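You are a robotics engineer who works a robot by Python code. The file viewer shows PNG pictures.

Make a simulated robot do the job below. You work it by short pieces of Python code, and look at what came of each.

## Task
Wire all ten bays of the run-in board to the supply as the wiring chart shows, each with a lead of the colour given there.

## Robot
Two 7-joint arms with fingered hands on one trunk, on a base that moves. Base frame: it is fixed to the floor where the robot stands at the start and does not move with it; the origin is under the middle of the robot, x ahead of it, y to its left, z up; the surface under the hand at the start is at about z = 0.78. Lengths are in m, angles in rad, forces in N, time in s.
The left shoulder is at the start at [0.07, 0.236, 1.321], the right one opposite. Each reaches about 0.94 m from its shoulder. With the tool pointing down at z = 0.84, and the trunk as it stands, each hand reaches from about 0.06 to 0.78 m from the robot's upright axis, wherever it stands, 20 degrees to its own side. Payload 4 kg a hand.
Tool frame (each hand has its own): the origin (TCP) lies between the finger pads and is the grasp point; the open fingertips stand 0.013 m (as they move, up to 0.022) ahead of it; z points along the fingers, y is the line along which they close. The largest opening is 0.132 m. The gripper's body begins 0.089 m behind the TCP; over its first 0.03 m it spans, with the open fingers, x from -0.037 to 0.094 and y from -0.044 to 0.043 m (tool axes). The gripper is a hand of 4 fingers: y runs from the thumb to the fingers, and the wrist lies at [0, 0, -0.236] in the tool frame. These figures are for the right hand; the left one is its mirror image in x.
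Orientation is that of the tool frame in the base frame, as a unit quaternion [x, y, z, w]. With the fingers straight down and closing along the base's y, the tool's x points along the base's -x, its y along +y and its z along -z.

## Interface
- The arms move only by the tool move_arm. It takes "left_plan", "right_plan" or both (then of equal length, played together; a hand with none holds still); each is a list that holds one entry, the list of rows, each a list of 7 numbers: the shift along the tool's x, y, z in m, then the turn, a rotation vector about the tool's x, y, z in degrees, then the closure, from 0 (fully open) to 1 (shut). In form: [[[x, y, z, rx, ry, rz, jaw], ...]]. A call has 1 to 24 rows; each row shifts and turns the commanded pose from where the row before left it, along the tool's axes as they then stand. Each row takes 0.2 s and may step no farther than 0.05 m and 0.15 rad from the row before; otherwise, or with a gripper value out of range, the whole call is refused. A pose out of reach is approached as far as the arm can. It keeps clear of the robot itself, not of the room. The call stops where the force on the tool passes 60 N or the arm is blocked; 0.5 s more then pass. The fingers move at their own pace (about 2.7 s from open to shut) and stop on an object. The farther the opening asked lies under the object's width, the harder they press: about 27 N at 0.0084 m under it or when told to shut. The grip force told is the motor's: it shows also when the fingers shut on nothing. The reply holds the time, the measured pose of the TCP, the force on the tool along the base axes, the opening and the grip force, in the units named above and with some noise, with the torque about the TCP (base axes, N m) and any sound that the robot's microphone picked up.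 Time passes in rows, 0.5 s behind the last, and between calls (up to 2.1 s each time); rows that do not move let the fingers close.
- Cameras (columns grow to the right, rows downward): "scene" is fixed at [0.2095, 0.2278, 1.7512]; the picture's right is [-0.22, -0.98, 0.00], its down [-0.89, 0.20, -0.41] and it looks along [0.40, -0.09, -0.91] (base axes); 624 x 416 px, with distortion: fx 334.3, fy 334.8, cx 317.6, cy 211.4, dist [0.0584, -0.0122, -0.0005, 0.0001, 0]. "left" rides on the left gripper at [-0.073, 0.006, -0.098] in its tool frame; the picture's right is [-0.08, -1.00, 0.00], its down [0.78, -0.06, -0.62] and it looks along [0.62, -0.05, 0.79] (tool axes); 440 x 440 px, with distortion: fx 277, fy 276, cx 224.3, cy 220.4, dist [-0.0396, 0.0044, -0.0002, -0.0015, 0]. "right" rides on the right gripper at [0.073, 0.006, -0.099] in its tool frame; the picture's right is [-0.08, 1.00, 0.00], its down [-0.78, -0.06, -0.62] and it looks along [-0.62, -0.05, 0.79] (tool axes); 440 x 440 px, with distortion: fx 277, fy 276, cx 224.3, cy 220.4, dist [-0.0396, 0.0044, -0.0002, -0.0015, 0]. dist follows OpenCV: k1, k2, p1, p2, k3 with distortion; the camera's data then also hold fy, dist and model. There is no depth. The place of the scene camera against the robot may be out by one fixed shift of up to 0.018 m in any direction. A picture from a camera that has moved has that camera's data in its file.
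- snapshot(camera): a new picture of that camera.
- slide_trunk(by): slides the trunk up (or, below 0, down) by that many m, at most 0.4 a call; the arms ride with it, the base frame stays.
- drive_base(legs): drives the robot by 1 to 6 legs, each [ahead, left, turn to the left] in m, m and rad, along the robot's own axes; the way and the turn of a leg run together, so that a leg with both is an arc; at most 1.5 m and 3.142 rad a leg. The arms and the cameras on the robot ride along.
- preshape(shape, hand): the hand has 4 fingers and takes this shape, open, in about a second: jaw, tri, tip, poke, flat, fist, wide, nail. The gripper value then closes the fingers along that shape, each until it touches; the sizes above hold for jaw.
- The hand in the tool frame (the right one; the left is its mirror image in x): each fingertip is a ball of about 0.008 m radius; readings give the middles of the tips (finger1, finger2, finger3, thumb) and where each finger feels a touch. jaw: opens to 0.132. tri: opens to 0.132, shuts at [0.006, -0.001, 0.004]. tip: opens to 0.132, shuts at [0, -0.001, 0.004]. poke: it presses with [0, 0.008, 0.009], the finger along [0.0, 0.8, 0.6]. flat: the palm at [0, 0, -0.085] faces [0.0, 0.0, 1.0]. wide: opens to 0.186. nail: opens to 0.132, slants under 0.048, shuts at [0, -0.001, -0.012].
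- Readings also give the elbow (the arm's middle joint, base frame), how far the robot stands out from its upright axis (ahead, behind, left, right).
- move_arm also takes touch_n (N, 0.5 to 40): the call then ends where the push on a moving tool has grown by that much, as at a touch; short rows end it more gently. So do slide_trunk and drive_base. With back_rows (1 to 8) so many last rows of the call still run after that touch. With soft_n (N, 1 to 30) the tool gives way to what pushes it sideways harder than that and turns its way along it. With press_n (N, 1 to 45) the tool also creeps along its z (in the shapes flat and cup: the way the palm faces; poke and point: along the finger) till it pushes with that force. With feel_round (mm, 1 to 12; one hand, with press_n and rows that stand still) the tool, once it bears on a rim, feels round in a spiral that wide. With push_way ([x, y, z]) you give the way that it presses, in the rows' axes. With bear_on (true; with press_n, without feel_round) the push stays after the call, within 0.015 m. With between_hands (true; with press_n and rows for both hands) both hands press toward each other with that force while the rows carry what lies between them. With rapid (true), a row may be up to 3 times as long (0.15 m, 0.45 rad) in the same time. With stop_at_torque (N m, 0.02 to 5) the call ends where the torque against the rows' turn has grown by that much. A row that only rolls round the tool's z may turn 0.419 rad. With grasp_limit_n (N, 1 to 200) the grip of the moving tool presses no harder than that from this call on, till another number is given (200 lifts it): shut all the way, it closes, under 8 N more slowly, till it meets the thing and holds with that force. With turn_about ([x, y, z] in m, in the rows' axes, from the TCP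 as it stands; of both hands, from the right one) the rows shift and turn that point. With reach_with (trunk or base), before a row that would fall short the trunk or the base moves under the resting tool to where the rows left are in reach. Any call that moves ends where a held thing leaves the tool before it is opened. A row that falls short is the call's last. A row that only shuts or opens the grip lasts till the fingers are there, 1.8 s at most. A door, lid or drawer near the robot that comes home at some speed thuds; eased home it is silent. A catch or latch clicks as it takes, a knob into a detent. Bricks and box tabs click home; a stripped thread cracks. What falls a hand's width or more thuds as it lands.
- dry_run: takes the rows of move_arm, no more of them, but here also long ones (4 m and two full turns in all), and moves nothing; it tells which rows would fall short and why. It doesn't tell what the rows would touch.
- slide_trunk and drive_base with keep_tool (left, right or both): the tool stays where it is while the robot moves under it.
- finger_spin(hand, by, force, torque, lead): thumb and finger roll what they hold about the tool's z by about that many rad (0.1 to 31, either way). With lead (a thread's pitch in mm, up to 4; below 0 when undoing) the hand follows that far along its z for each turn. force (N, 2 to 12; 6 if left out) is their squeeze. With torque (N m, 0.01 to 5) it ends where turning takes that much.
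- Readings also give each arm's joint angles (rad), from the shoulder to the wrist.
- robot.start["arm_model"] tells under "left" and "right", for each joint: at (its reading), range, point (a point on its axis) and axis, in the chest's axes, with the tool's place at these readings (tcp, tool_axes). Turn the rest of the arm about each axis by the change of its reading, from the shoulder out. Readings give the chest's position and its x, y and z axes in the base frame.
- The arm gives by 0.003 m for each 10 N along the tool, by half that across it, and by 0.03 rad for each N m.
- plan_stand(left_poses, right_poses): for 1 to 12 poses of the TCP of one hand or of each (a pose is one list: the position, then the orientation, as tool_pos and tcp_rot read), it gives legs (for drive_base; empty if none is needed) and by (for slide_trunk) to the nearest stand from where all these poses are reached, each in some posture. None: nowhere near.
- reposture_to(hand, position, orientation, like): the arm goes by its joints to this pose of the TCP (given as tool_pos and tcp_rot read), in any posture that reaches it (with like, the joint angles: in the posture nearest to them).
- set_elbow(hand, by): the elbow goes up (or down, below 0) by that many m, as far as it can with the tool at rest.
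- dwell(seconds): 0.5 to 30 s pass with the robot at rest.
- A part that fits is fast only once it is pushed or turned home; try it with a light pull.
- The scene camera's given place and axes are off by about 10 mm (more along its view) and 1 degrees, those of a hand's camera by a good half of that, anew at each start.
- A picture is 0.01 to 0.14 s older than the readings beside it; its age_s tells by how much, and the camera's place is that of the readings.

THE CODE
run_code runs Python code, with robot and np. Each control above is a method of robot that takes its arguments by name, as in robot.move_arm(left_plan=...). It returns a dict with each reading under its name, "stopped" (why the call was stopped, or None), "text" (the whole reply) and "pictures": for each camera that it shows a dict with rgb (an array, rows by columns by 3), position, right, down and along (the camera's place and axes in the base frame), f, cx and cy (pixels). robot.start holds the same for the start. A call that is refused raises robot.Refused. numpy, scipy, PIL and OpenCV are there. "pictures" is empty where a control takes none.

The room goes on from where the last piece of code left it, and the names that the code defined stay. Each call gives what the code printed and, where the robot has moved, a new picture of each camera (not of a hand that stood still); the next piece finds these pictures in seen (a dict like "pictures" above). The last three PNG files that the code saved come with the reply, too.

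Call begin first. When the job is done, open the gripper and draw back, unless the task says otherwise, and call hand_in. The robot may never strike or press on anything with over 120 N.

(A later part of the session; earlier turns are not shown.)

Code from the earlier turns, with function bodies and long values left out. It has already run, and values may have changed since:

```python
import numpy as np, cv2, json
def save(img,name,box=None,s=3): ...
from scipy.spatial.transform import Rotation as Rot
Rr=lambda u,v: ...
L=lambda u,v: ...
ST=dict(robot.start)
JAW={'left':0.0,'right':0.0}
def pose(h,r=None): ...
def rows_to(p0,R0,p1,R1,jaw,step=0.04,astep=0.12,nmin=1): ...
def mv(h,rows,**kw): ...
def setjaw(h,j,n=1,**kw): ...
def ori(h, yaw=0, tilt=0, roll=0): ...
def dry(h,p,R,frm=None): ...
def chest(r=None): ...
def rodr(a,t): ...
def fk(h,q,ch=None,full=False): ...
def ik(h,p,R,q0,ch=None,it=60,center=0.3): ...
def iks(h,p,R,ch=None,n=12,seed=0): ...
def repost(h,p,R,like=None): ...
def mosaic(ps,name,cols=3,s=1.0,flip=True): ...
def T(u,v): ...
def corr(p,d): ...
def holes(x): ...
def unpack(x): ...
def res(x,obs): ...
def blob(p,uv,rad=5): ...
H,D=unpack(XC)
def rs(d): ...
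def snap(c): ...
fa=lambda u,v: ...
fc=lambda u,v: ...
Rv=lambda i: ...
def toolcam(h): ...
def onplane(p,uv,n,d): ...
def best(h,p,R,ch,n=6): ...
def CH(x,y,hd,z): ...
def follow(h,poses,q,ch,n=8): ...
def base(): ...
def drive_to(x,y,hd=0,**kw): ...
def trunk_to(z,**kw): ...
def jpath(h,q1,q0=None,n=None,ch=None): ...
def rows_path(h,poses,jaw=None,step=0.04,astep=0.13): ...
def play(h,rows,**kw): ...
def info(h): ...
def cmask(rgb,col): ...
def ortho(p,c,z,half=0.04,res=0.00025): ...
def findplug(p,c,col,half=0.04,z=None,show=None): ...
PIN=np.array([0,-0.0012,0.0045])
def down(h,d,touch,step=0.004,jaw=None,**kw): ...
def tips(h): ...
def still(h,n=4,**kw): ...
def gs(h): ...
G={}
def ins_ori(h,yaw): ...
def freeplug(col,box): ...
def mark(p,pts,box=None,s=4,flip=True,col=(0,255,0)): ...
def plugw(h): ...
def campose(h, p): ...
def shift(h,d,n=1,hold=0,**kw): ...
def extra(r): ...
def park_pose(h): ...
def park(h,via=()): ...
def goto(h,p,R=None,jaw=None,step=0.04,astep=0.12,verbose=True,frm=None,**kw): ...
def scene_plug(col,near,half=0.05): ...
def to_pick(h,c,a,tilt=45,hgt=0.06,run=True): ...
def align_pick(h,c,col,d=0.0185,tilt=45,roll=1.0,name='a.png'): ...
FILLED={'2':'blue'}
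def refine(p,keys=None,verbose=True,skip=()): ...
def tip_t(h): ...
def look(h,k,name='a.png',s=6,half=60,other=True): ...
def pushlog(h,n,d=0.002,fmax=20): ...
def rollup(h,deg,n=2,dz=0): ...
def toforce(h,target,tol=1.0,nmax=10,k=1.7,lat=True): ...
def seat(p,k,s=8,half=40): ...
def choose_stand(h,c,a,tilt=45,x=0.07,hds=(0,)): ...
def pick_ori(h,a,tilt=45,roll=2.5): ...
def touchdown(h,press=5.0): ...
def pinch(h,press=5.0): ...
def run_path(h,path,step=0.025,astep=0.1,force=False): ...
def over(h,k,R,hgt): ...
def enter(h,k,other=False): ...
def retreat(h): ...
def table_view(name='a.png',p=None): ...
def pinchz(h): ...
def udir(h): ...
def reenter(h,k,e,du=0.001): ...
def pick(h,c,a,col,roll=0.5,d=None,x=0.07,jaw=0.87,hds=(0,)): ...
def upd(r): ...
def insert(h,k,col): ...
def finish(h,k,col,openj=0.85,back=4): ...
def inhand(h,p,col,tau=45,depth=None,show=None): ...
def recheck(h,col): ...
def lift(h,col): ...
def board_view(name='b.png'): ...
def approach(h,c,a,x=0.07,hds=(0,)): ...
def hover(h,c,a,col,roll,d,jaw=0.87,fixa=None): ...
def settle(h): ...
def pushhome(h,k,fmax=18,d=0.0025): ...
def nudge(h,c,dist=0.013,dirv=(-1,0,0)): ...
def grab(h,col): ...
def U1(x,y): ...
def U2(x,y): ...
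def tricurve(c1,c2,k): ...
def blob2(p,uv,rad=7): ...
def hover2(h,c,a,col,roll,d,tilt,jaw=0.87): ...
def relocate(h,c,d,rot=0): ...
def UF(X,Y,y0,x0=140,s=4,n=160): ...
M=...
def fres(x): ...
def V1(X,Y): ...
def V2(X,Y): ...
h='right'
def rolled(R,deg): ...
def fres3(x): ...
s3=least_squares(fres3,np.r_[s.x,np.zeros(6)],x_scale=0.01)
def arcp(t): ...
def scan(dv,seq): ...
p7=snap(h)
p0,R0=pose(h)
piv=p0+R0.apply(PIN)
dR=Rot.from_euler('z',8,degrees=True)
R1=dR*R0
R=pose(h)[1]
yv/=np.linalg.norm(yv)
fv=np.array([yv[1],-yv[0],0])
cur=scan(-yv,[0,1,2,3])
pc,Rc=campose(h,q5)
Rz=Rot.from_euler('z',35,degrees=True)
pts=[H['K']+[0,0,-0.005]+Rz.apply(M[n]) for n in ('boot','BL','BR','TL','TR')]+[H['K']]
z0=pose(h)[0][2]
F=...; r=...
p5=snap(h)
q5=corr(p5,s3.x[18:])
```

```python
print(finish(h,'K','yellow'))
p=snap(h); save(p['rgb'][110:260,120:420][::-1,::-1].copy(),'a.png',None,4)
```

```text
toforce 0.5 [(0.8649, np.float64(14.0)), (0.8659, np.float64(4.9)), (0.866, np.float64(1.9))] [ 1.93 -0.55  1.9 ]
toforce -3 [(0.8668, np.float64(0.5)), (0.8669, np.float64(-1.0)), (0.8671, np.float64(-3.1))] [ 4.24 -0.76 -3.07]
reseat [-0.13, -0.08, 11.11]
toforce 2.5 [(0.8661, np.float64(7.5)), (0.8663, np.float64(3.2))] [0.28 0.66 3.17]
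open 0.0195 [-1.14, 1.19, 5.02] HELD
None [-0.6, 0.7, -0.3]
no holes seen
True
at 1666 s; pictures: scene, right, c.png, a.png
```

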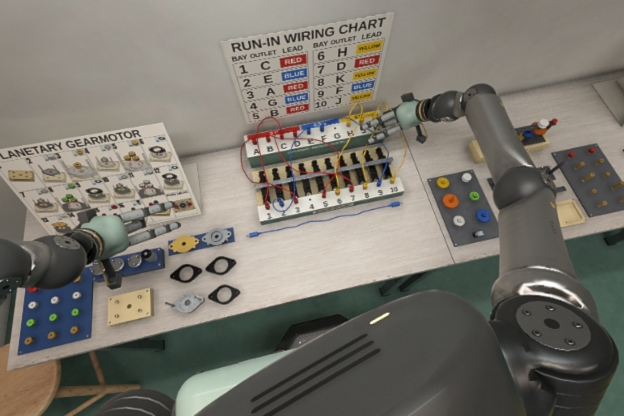

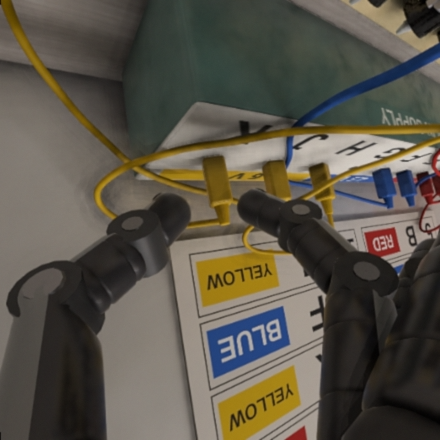

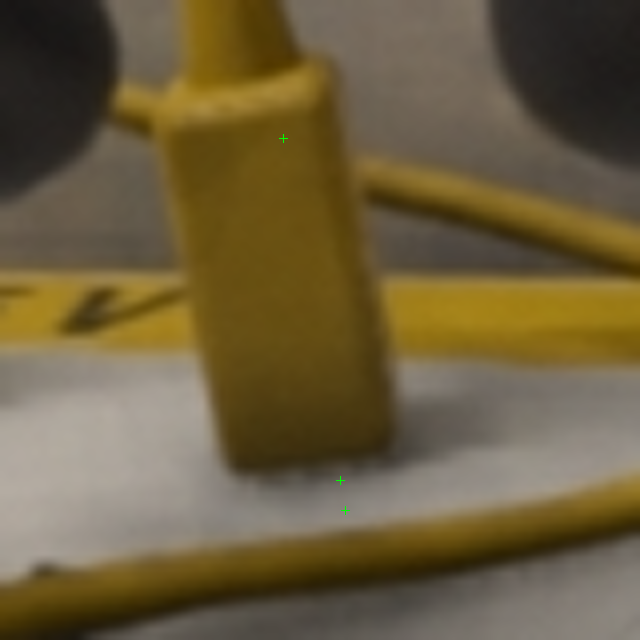

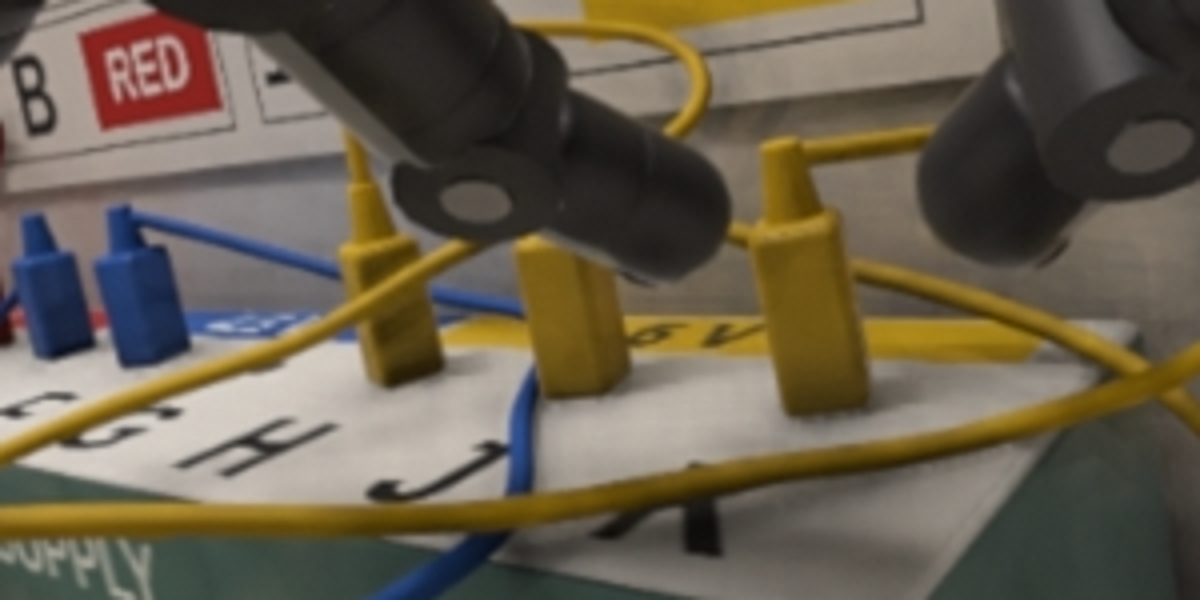

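```python
retreat(h); drive_to(0.06,0.12); PL=table_view(); board_view()
```

```text
right [0.5453, -0.1351, 1.0805] q [0.487, 1.449, -0.339, 2.449, -1.358, -0.438, 0.841] el [0.1933, -0.3547, 1.2951] F [-0.5, -0.6, -0.1] w 0.0195 grip 0.0
base [0.0605, 0.116, 0.001] None
0 blue [ 0.576 -0.094] [ 0.01 -1.  ]
1 blue [0.574 0.354] [0.03 1.  ]
at 1671 s; pictures: scene, right, left, a.png, b.png
```

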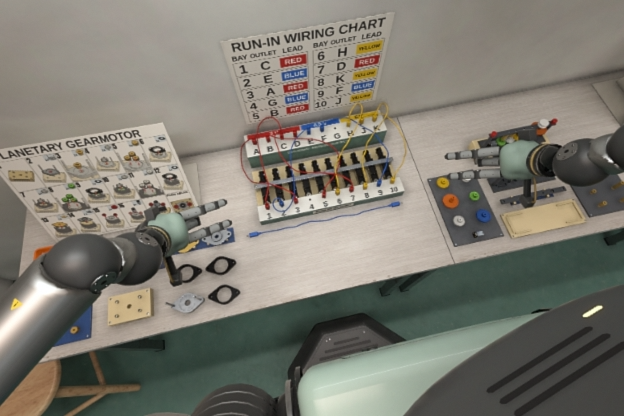

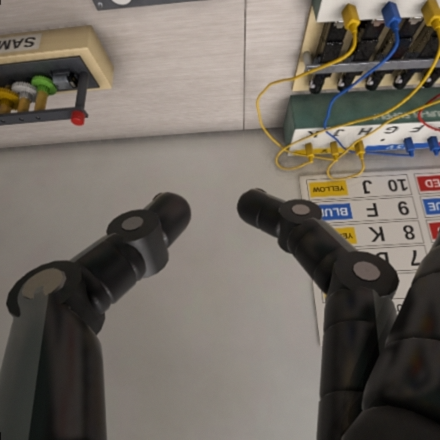

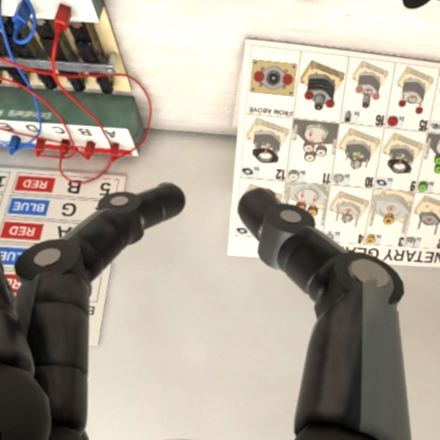

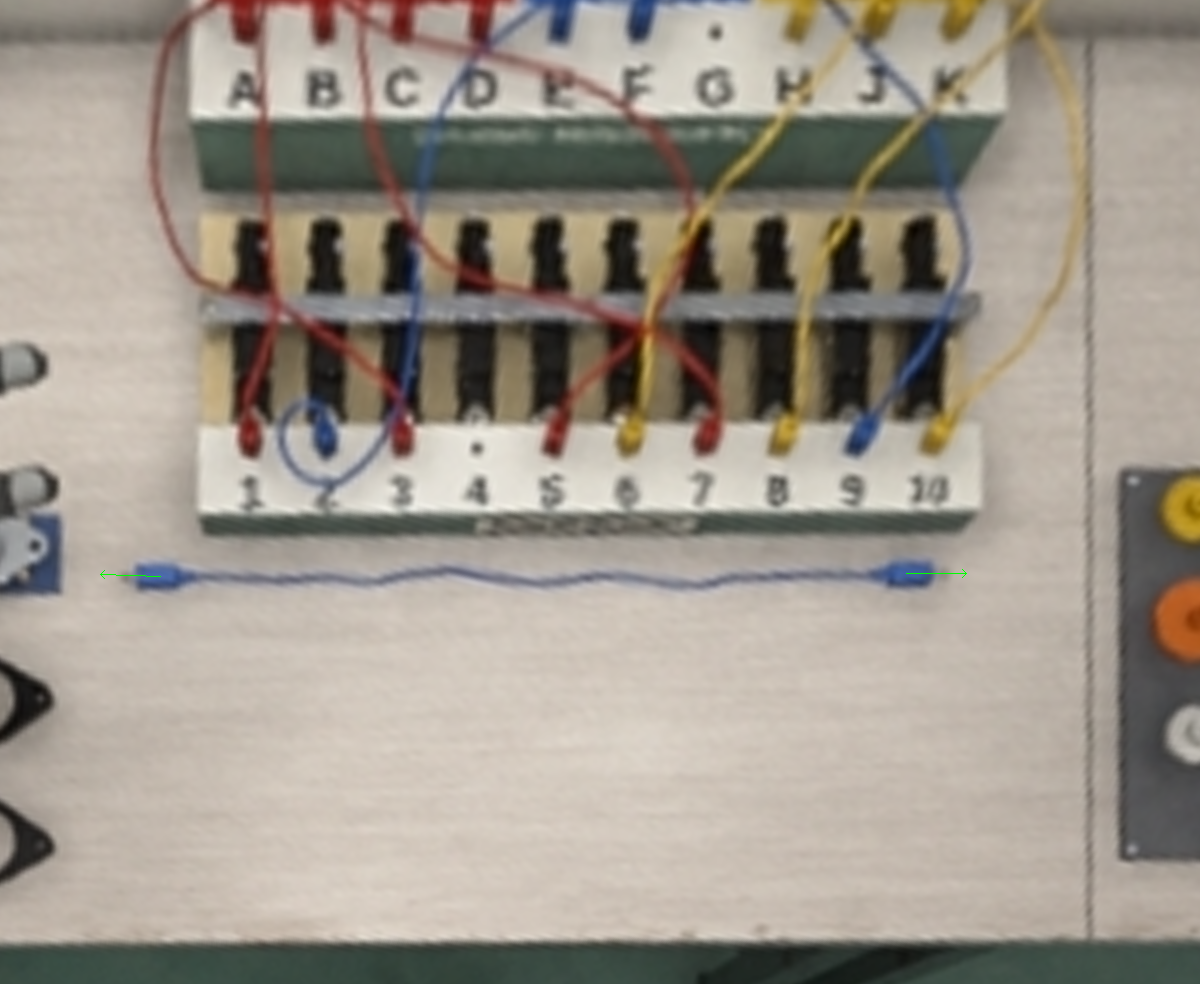

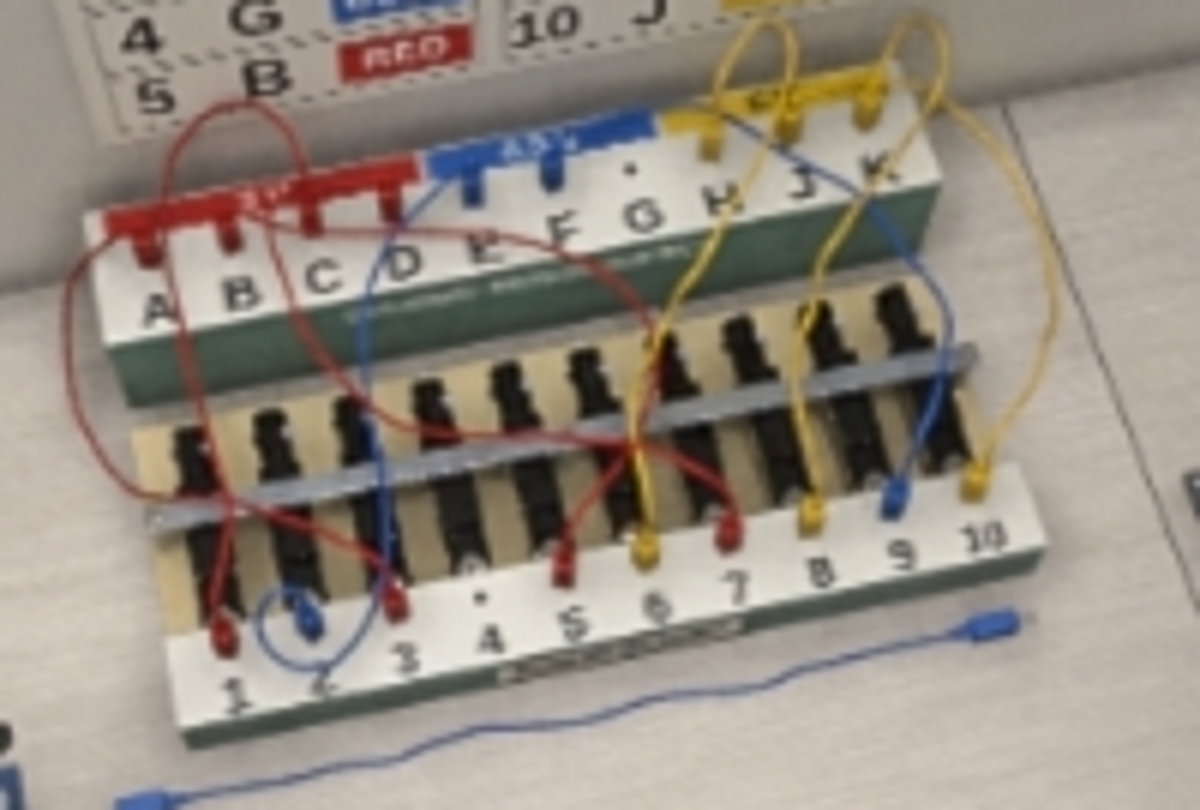

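```python
h='left'; col='blue'; c,a=PL[1][1],PL[1][2]
m,y,hd,_=choose_stand(h,c,a,tilt=25,x=0.07); drive_to(0.07,y,hd); setjaw(h,0.82)
if to_pick(h,c,a,tilt=25,hgt=0.085):
    c,a=hover2(h,c,a,col,1.0,0.012,20)
```

```text
[(np.float64(0.15), np.float64(-0.146), 0, np.float64(1.5)), (np.float64(0.23), np.float64(-0.196), 0, np.float64(1.39)), (np.float64(0.25), np.float64(-0.246), 0, np.float64(1.24)), (np.float64(0.11), np.float64(-0.296), 0, np.float64(1.01)), (np.float64(0.24), np.float64(-0.346), 0, np.float64(0.84)), (np.float64(0.24), np.float64(-0.396), 0, np.float64(0.57))]
base [0.0666, -0.2365, -0.003] None
[ 1.03  1.03 -1.27  1.24 -1.42 -0.63 -1.39] 0.0 0.05
every row is in reach
[[0.56, 0.16, 1.07], [0.59, 0.19, 1.06], [0.6, 0.23, 1.04], [0.62, 0.26, 1.02], [0.62, 0.28, 0.99], [0.62, 0.3, 0.95], [0.6, 0.32, 0.91], [0.57, 0.34, 0.87]]
left [0.5751, 0.3384, 0.8667] q [1.59, 0.976, -2.206, 1.354, -1.157, -0.257, -1.138] el [0.3524, 0.2679, 1.3131] F [-0.5, -0.4, 0.1] w 0.0235 grip 0.0
plug [0.5741 0.359  0.788 ] [-0.0124  0.9999  0.    ] 0.0111
plug [0.5741 0.3589 0.788 ] [-0.0101  0.9999  0.    ] 0.0113
plug [0.5733 0.3596 0.788 ] [0.0082 1.     0.    ] 0.011 rest [ 0.0005 -0.0002  0.    ]
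at 1682 s; pictures: scene, right, left, a.png
```

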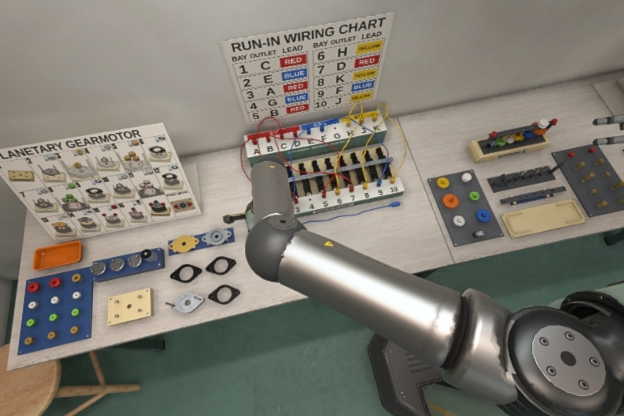

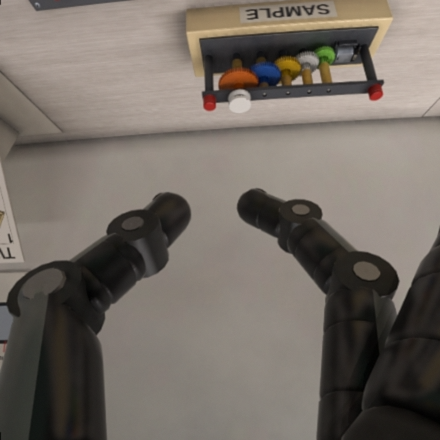

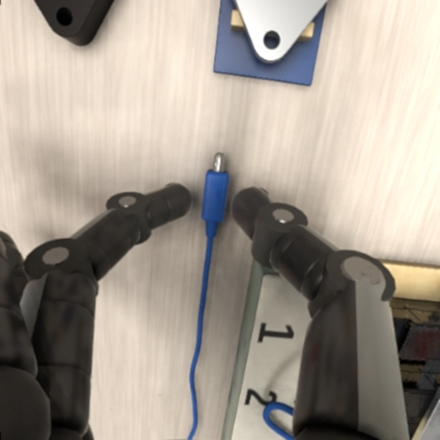

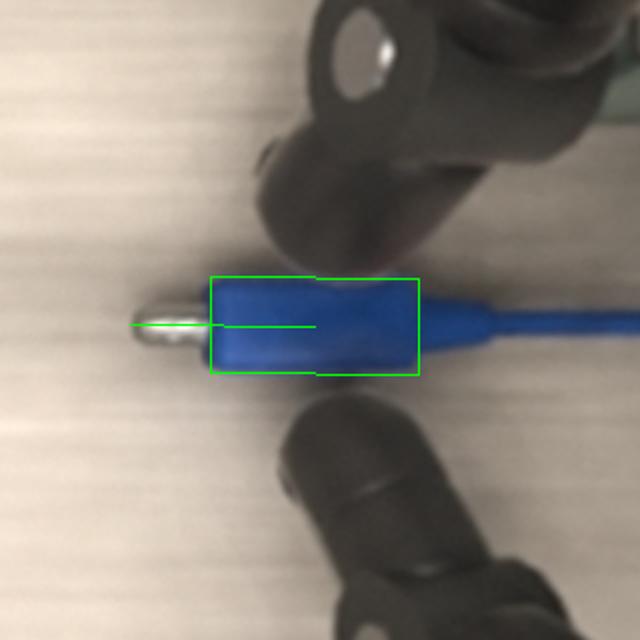

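```python
z=settle(h); print(z,ST.get(h+'_touch'))
if z<0.7935:
    c=relocate(h,c,[-0.06,-0.008,0])
    c,a=hover(h,c,a,col,2.0,0.0188); z=settle(h); print(z)
    if z<0.793: grab(h,col)
```

```text
touch True tips z [0.8139 0.7916 0.802  0.7923] touch None
pinch z 0.7913 [0.35, 0.5, 4.66] [0.01, -0.09, 0.02] [0.8133 0.7911 0.8012 0.7924]
0.7913 [None, None, None, [0.0062, -0.0185, 0.0143]]
1689.8 [-0.0224  0.0889 -0.0019  0.0003  0.0128  0.0043  0.023   0.0885 -0.0029  0.0007 -0.0143  0.0039] 4.0 0.0079 [None, [-0.0001, 0.0066, 0.0049], None, [0.0023, -0.0118, 0.0103]]
set down True 0.7924
plug [0.5134 0.3507 0.788 ] [-0.0116  0.9999  0.    ] 0.0112
plug [0.5149 0.3516 0.788 ] [-0.0132  0.9999  0.    ] 0.0111
plug [0.5129 0.3525 0.788 ] [-0.0176  0.9998  0.    ] 0.0112 rest [ 0.0007 -0.001   0.    ]
touch True tips z [0.8226 0.7932 0.7914 0.7926] touch None
pinch z 0.7916 [0.13, 0.68, 5.52] [0.03, -0.06, 0.02] [0.8217 0.7925 0.7904 0.7913]
0.7916
1711.0 [-0.0236  0.0954 -0.0064  0.0001  0.0107  0.0067  0.0227  0.093  -0.0047  0.0004 -0.0138  0.0034] 3.8 0.0062 [None, [-0.0001, 0.0048, 0.0052], [0.0279, 0.0928, 0.0001], [0.0032, -0.011, 0.0086]]
z 0.7922 [0.93, 0.19, 5.66] [0.01, 0.16, 0.04]
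1714.3 [-0.0225  0.079   0.0042  0.0003  0.0106  0.0053  0.0235  0.078   0.0033  0.001  -0.0131  0.0044] 11.8 0.0056 [None, [0.0006, 0.0064, 0.0042], None, [0.0003, -0.006, 0.0039]]
inhand front 0.0184 lat 0.0002 slope -0.032 width 0.0110
at 1714 s; pictures: scene, left, a.png, b.png
```

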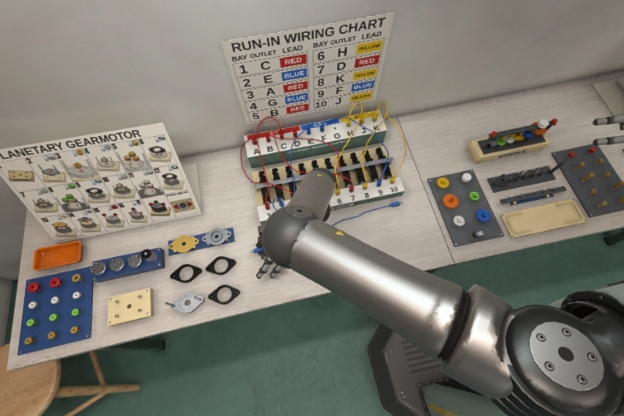

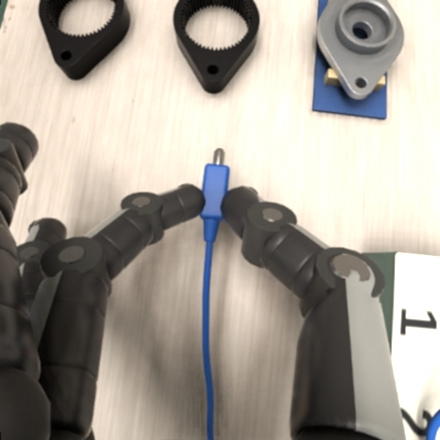

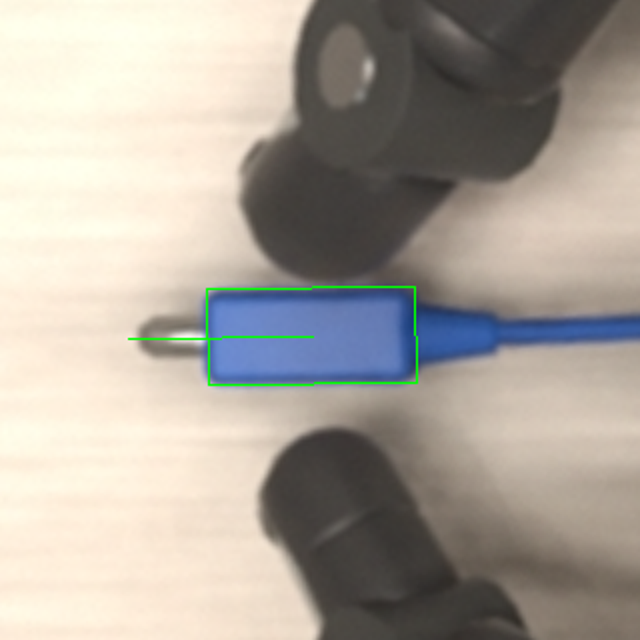

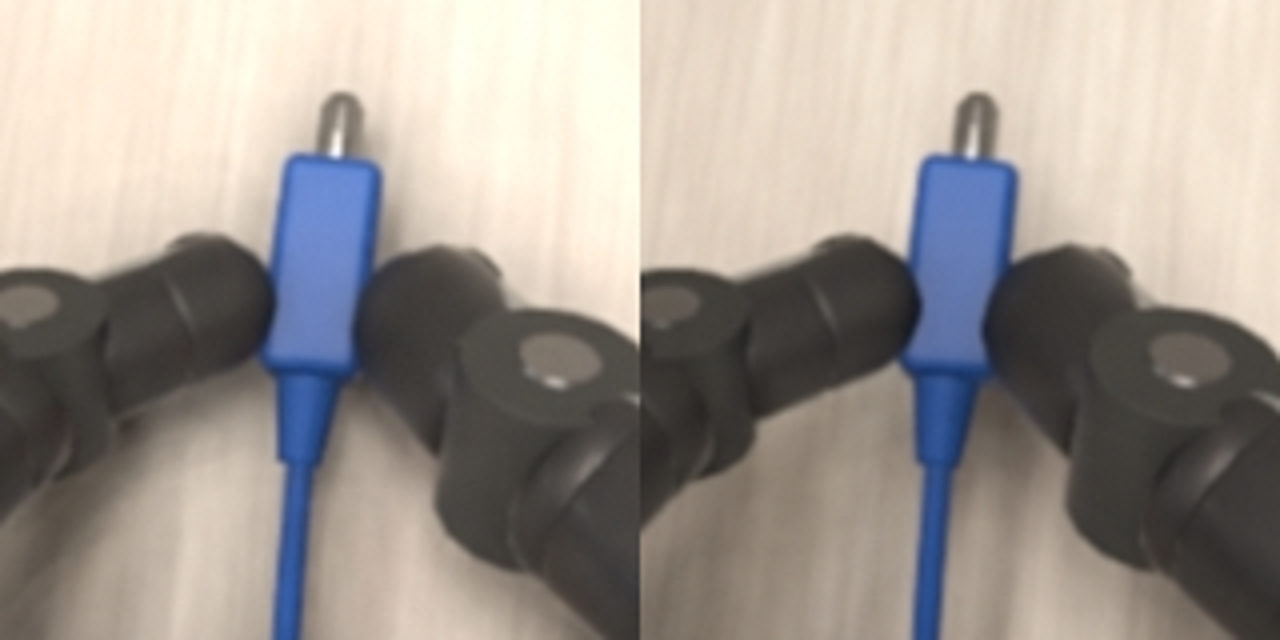

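```python
shift(h,[0,0,-0.015],3,1)
r=down(h,0.02,2.5,step=0.001); print(r['stopped'] is not None,pinchz(h)[1])
p,R=pose(h); c=p+R.apply(G[h]['c']); a=R.apply(G[h]['a']); c[2]=0.788; a[2]=0; a/=np.linalg.norm(a)
setjaw(h,0.87,3); shift(h,[0,0,0.03],3,1)
c,a=hover(h,c,a,col,2.0,0.0178); z=settle(h); print(z)
if z<0.793: grab(h,col)
```

```text
True 0.8
plug [0.514  0.3535 0.788 ] [-0.1014  0.9948  0.    ] 0.011
plug [0.515  0.3538 0.788 ] [-0.1039  0.9946  0.    ] 0.0111
plug [0.5136 0.3521 0.788 ] [-0.0969  0.9953  0.    ] 0.0111 rest [-0.0002 -0.0008  0.    ]
touch True tips z [0.8219 0.791  0.7898 0.7908] touch None
pinch z 0.7919 [0.23, 0.83, 7.18] [0.08, -0.11, 0.04] [0.8229 0.7921 0.7905 0.7919]
0.7919
1730.9 [-0.023   0.0898 -0.0017 -0.0001  0.0118  0.0047  0.0237  0.0945 -0.0071 -0.0008 -0.0137  0.0037] 3.9 0.0079 [None, [0.0, 0.0051, 0.0045], [0.0288, 0.0944, -0.0004], [0.0023, -0.0124, 0.0106]]
z 0.7924 [1.44, -0.05, 7.09] [-0.02, 0.11, 0.0]
1734.6 [-0.0222  0.0778  0.0031  0.0006  0.0109  0.0052  0.0234  0.079   0.0039  0.     -0.0131  0.0046] 12.4 0.0059 [None, [0.0005, 0.006, 0.005], None, [0.0006, -0.0058, 0.0035]]
inhand front 0.0174 lat 0.0004 slope -0.046 width 0.0109
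at 1735 s; pictures: scene, left, a.png, b.png
```

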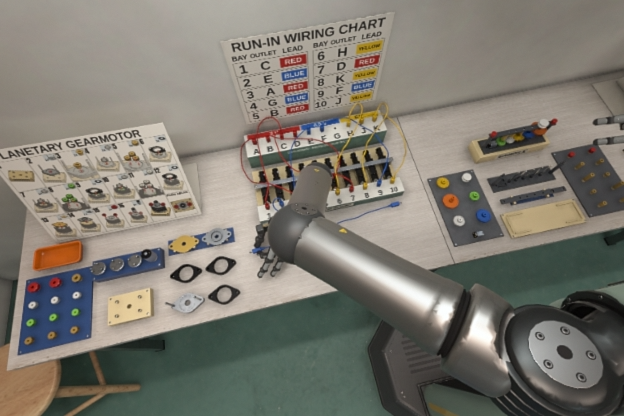

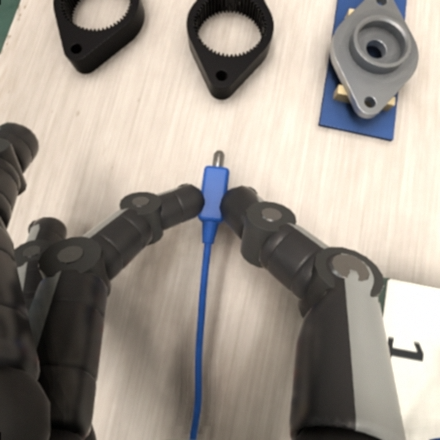

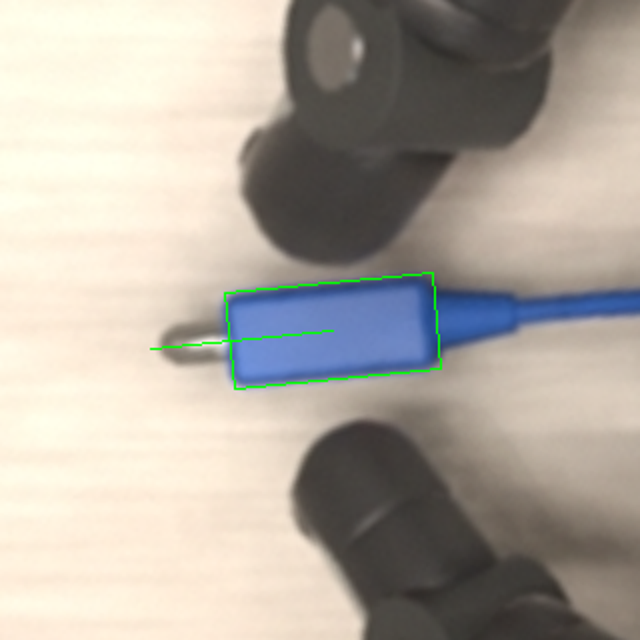

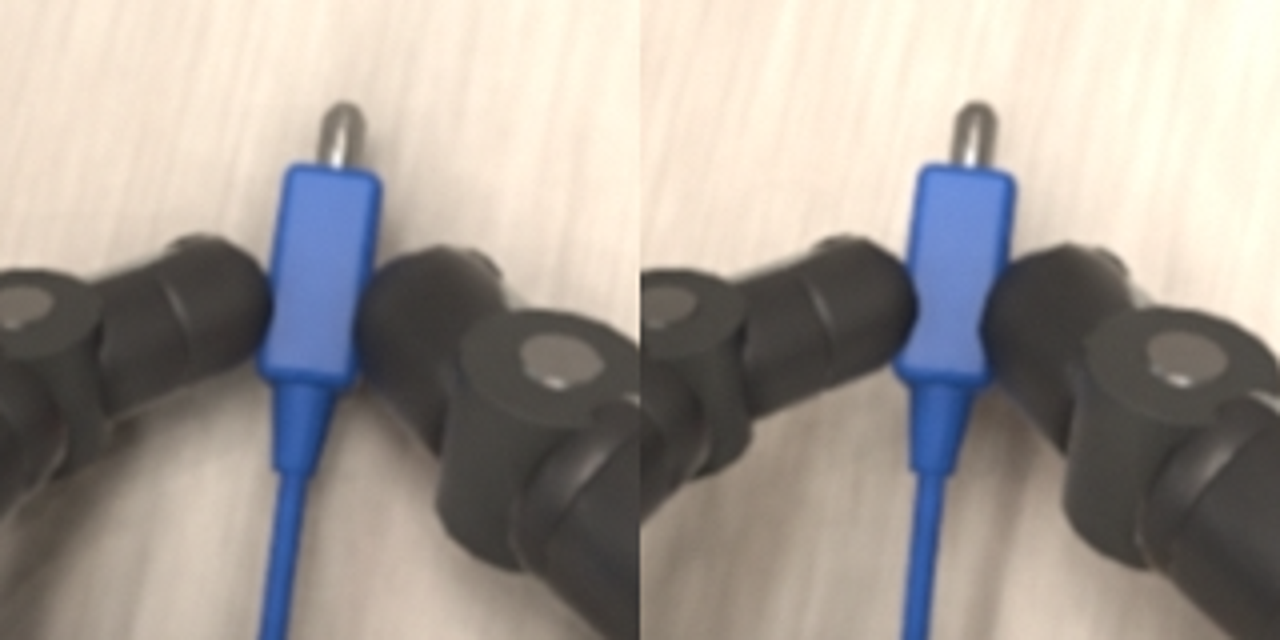

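```python
p,R=pose(h)
ok=run_path(h,[(np.array([0.48,0.32,0.86]),R),(np.array([0.36,0.29,0.87]),R),(np.array([0.34,0.365,0.87]),R)]); print(ok)
p=snap('scene'); save(p['rgb'][170:290,300:440],'a.png',None,6)
```

```text
left hand would fall short: row 2 (row 2: joint 3, 5 at its end (1 is at the shoulder); short by 0.012 m and 0.0 rad; another posture of the arm reaches the last pose; with reach_with the robot looks for a place from which the rows are in reach)
left fingertips at the last pose, as now bent (base frame): [[0.26, 0.373, 0.886], [0.327, 0.367, 0.866], [0.262, 0.341, 0.853], [0.351, 0.37, 0.866]]
False
at 1735 s; pictures: scene, a.png
```

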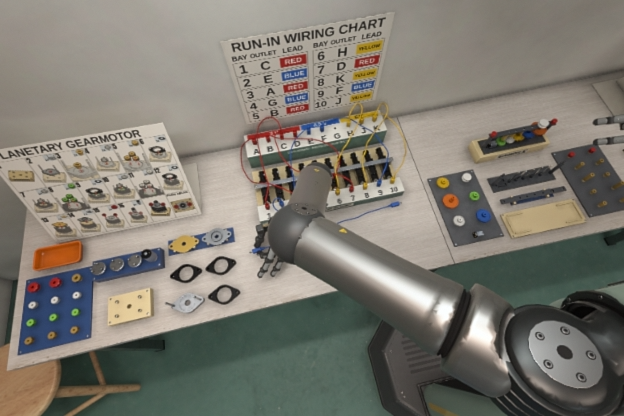

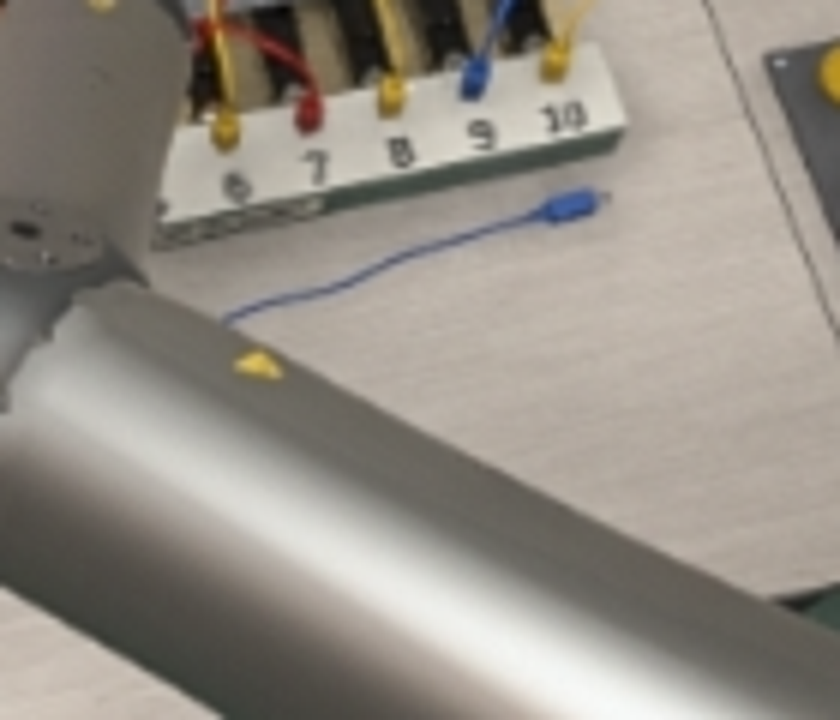

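```python
ok=run_path(h,[(np.array([0.49,0.33,0.86]),R)])
drive_to(0.0,-0.36,keep_tool=h)
ok=run_path(h,[(np.array([0.36,0.29,0.87]),R),(np.array([0.34,0.365,0.87]),R)]); print(ok)
p=snap('scene'); save(p['rgb'][170:290,300:440],'a.png',None,6)
```

```text
left [0.4876, 0.3292, 0.8612] q [1.461, 0.867, -2.239, 1.518, -1.466, -0.524, -0.59] el [0.3778, 0.2428, 1.2871] F [-0.7, -0.5, 0.3] w 0.0062 grip 12.1
base [0.0025, -0.362, 0.002] None
left [0.3389, 0.3613, 0.8703] q [1.452, 1.302, -2.196, 1.51, -1.199, -0.703, -1.086] el [0.185, 0.2014, 1.3016] F [-0.5, 0.3, 0.4] w 0.0062 grip 12.2
True
at 1742 s; pictures: scene, right, left, a.png
```

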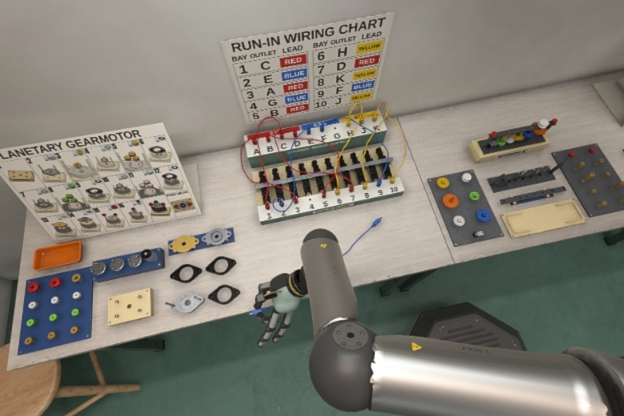

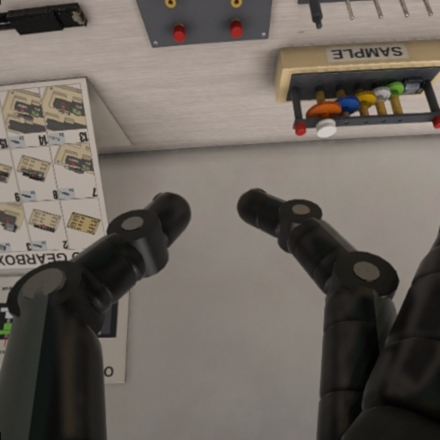

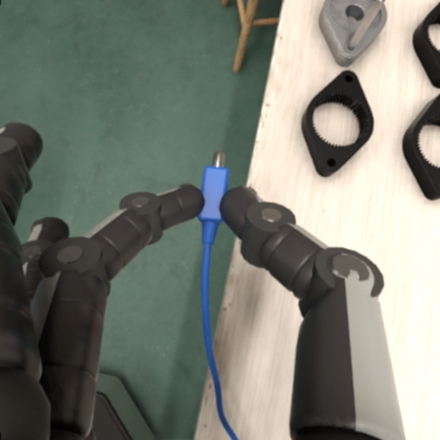

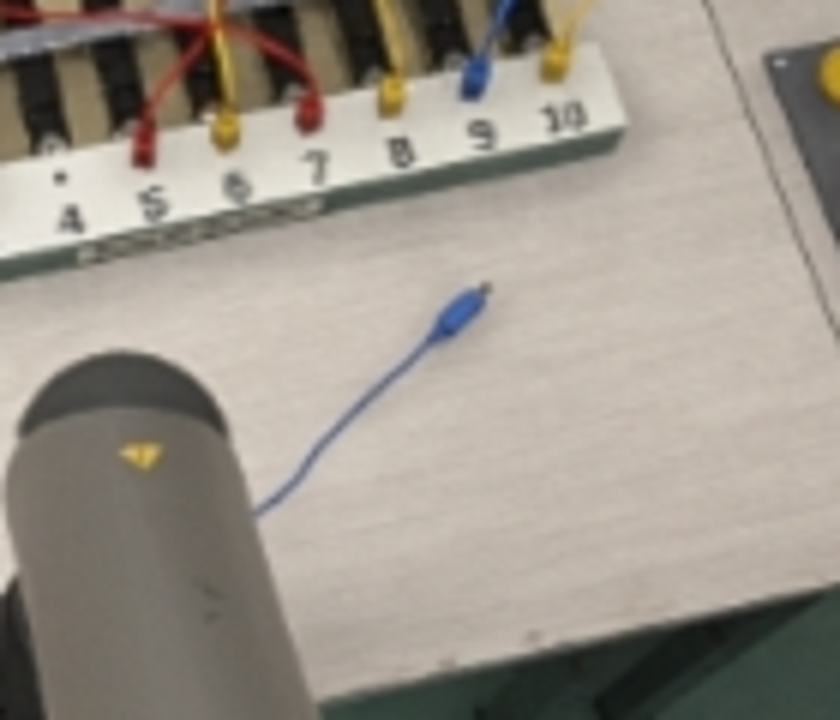

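```python
k='4'; Ri=ins_ori(h,0); p,R=pose(h)
path=[(np.array([0.42,0.39,0.91]),R),(np.array([0.50,0.405,0.93]),R),(np.array([0.52,0.33,0.99]),ori(h,-75,15)),(np.array([0.56,0.25,1.03]),ori(h,-50,-20))]
ok=run_path(h,path); print(ok)
if ok:
    drive_to(0.06,-0.14,keep_tool=h)
    ok=run_path(h,[(np.array([0.60,0.17,1.0]),Ri),(over(h,k,Ri,0.07),Ri),(over(h,k,Ri,0.03),Ri)]); print(ok)
    recheck(h,col); look(h,k,other=False); print(tips(h))
```

```text
left [0.5595, 0.2516, 1.0296] q [1.801, 1.133, -2.04, 0.862, -1.274, 0.559, -1.089] el [0.2415, 0.1755, 1.3564] F [0.5, 0.3, -0.2] w 0.0061 grip 12.1
True
base [0.0581, -0.135, 0.0] None
left [0.6302, 0.1648, 0.8775] q [1.248, 1.127, -2.016, 1.963, -0.068, -0.759, 0.271] el [0.2906, 0.4049, 1.2665] F [0.8, 0.3, -0.2] w 0.0061 grip 12.0
True
inhand front 0.0174 lat 0.0005 slope -0.035 width 0.0112
holes ['4'] shift [0.     0.0004 0.    ] res 0.03
tip-hole [ 0.0003 -0.0022  0.0306] axis [-0.0056 -0.0119 -0.9999]
[[0.6175 0.0862 0.8622]
 [0.6343 0.1538 0.8747]
 [0.6497 0.0878 0.8944]
 [0.6334 0.1778 0.8736]]
at 1757 s; pictures: scene, right, left, a.png
```

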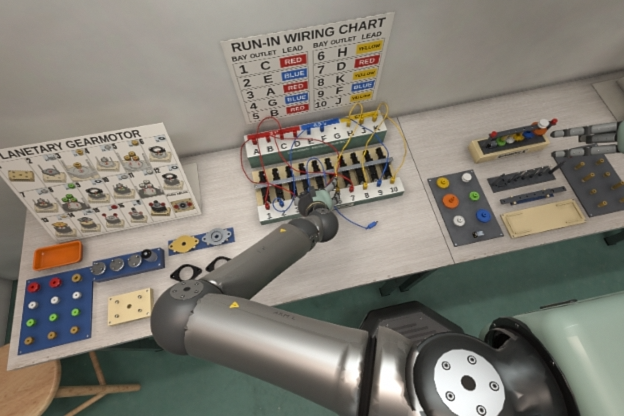

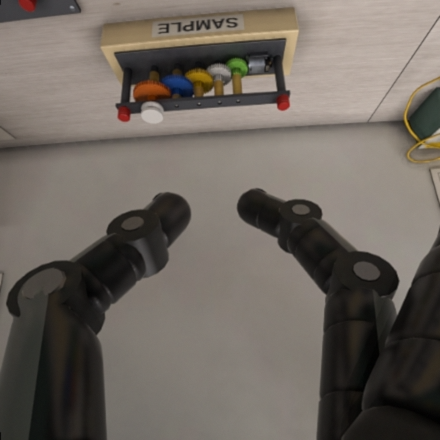

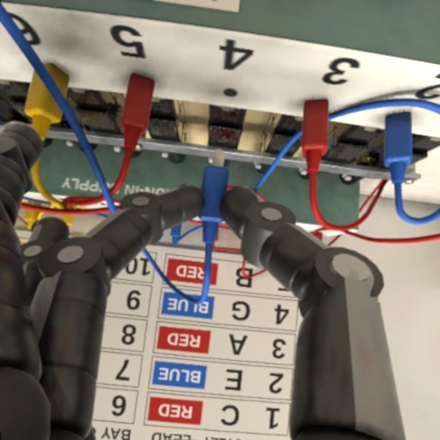

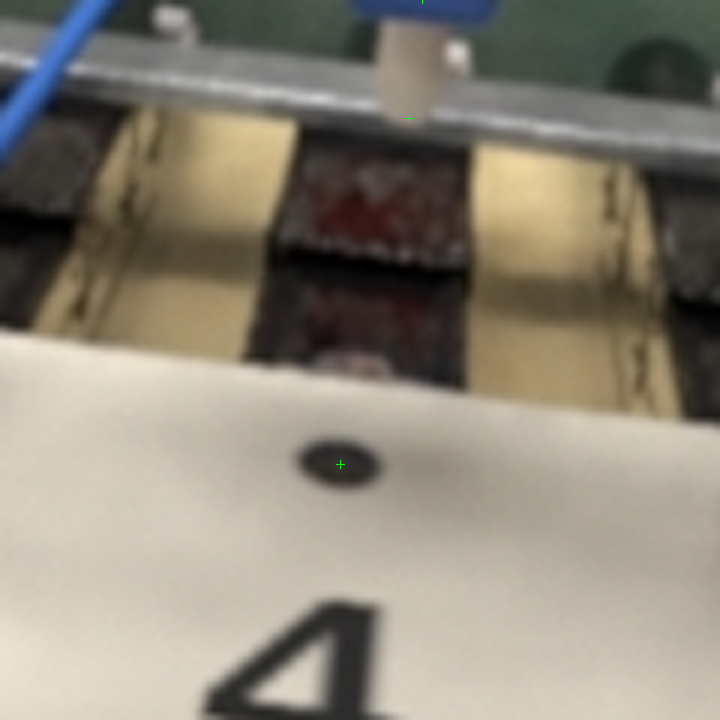

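```python
rollup(h,0.8,2)
e=enter(h,k); print(e)
```

```text
holes ['4'] shift [ 0.0007 -0.0001  0.0012] res 0.09
tip-hole [ 0.0008 -0.0026  0.0302] axis [ 0.0025 -0.0234 -0.9997]
holes ['4'] shift [ 0.0004 -0.0003  0.0009] res 0.07
tip-hole [-0.0008  0.0016  0.0081] axis [ 0.0019 -0.0224 -0.9997]
holes ['4'] shift [-0.0004 -0.0004 -0.0009] res 0.08
tip-hole [ 0.0012 -0.0008  0.0038] axis [ 0.0005 -0.0208 -0.9998]
holes ['4'] shift [ 0.0002 -0.      0.0006] res 0.05
tip-hole [-0.0008  0.0006  0.0048] axis [ 0.0007 -0.0205 -0.9998]
holes ['4'] shift [ 0.0002 -0.0001  0.0006] res 0.05
tip-hole [-0.0007  0.0005  0.0046] axis [ 0.0005 -0.0205 -0.9998]
touch True [-0.32  0.11 -0.33] [None, [0.0004, 0.0064, 0.005], None, [0.0005, -0.0054, 0.0039]]
holes ['4'] shift [-0.0006 -0.0003 -0.0019] res 0.11
tip-hole [-0.0003 -0.0006 -0.0028] axis [ 0.0008 -0.0217 -0.9998]
[-0.0003 -0.0006 -0.0028]
at 1765 s; pictures: scene, left, b.png, a.png
```

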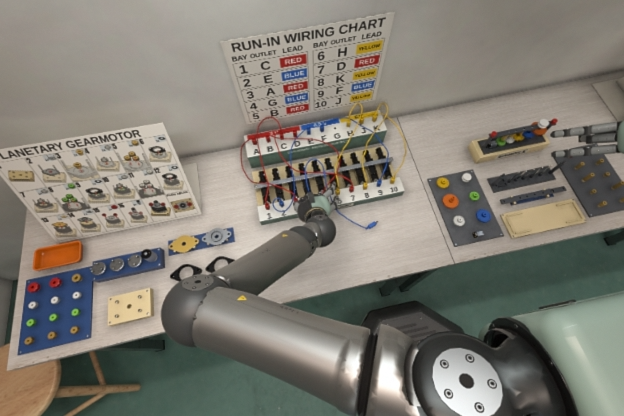

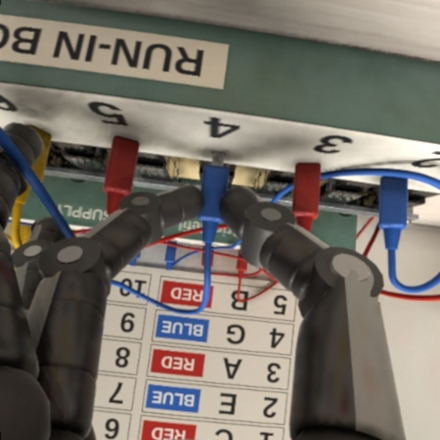

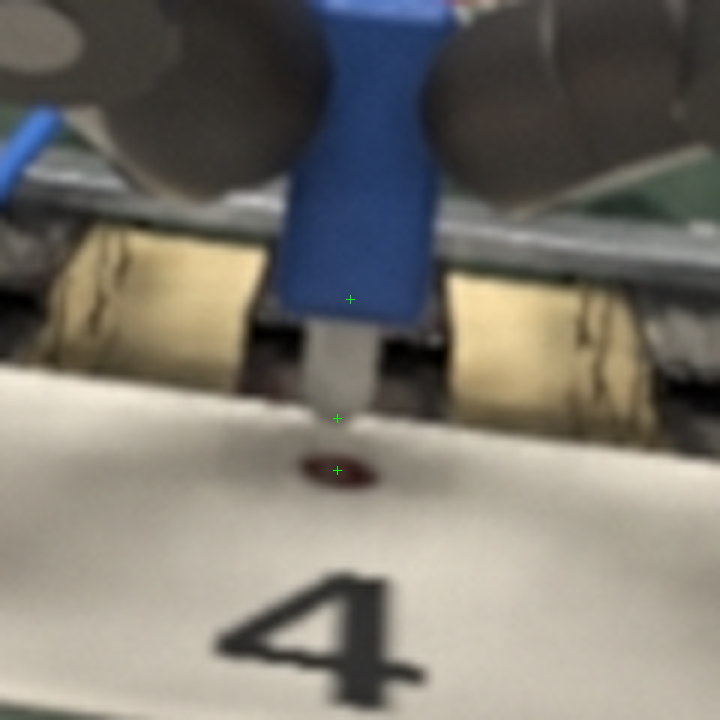

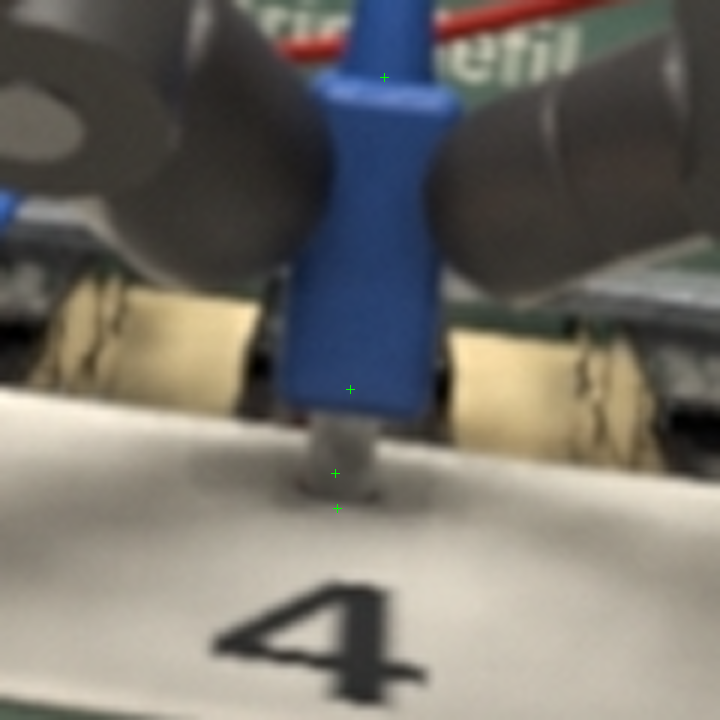

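```python
FILLED[k]=col
e=pushhome(h,k)
if e[2]<-0.0095: print(finish(h,k,col))
```

```text
0.5:4/1 2.8:6/1 3.0:8/2 4.4:12/3 6.6:10/3 7.4:14/4s0.14 roll 9.3:16/6 8.7:21/7
no holes seen
tip-hole [ 0.0006 -0.001  -0.0119] axis [ 0.0143 -0.0553 -0.9984]
toforce 0.5 [(0.8369, np.float64(12.9)), (0.8367, np.float64(4.5)), (0.8369, np.float64(2.6)), (0.8374, np.float64(1.0))] [-0.59 -0.41  0.97]
toforce -3 [(0.8381, np.float64(-2.0)), (0.8382, np.float64(-1.8)), (0.8383, np.float64(-3.1))] [-0.86 -2.63 -3.06]
reseat [-3.52, 0.34, 10.55]
toforce 2.5 [(0.8365, np.float64(5.5)), (0.8366, np.float64(3.3))] [-1.88 -0.7   3.32]
open 0.0204 [0.31, 0.66, -0.28] HELD
stopped in row 3 (left hand): the force on the tool changed by as much as was asked; the commanded pose now lies on the row's line, as far along as the tool got [2.2, 2.2, -4.5]
no holes seen
False
at 1791 s; pictures: scene, left, b.png, c.png
```

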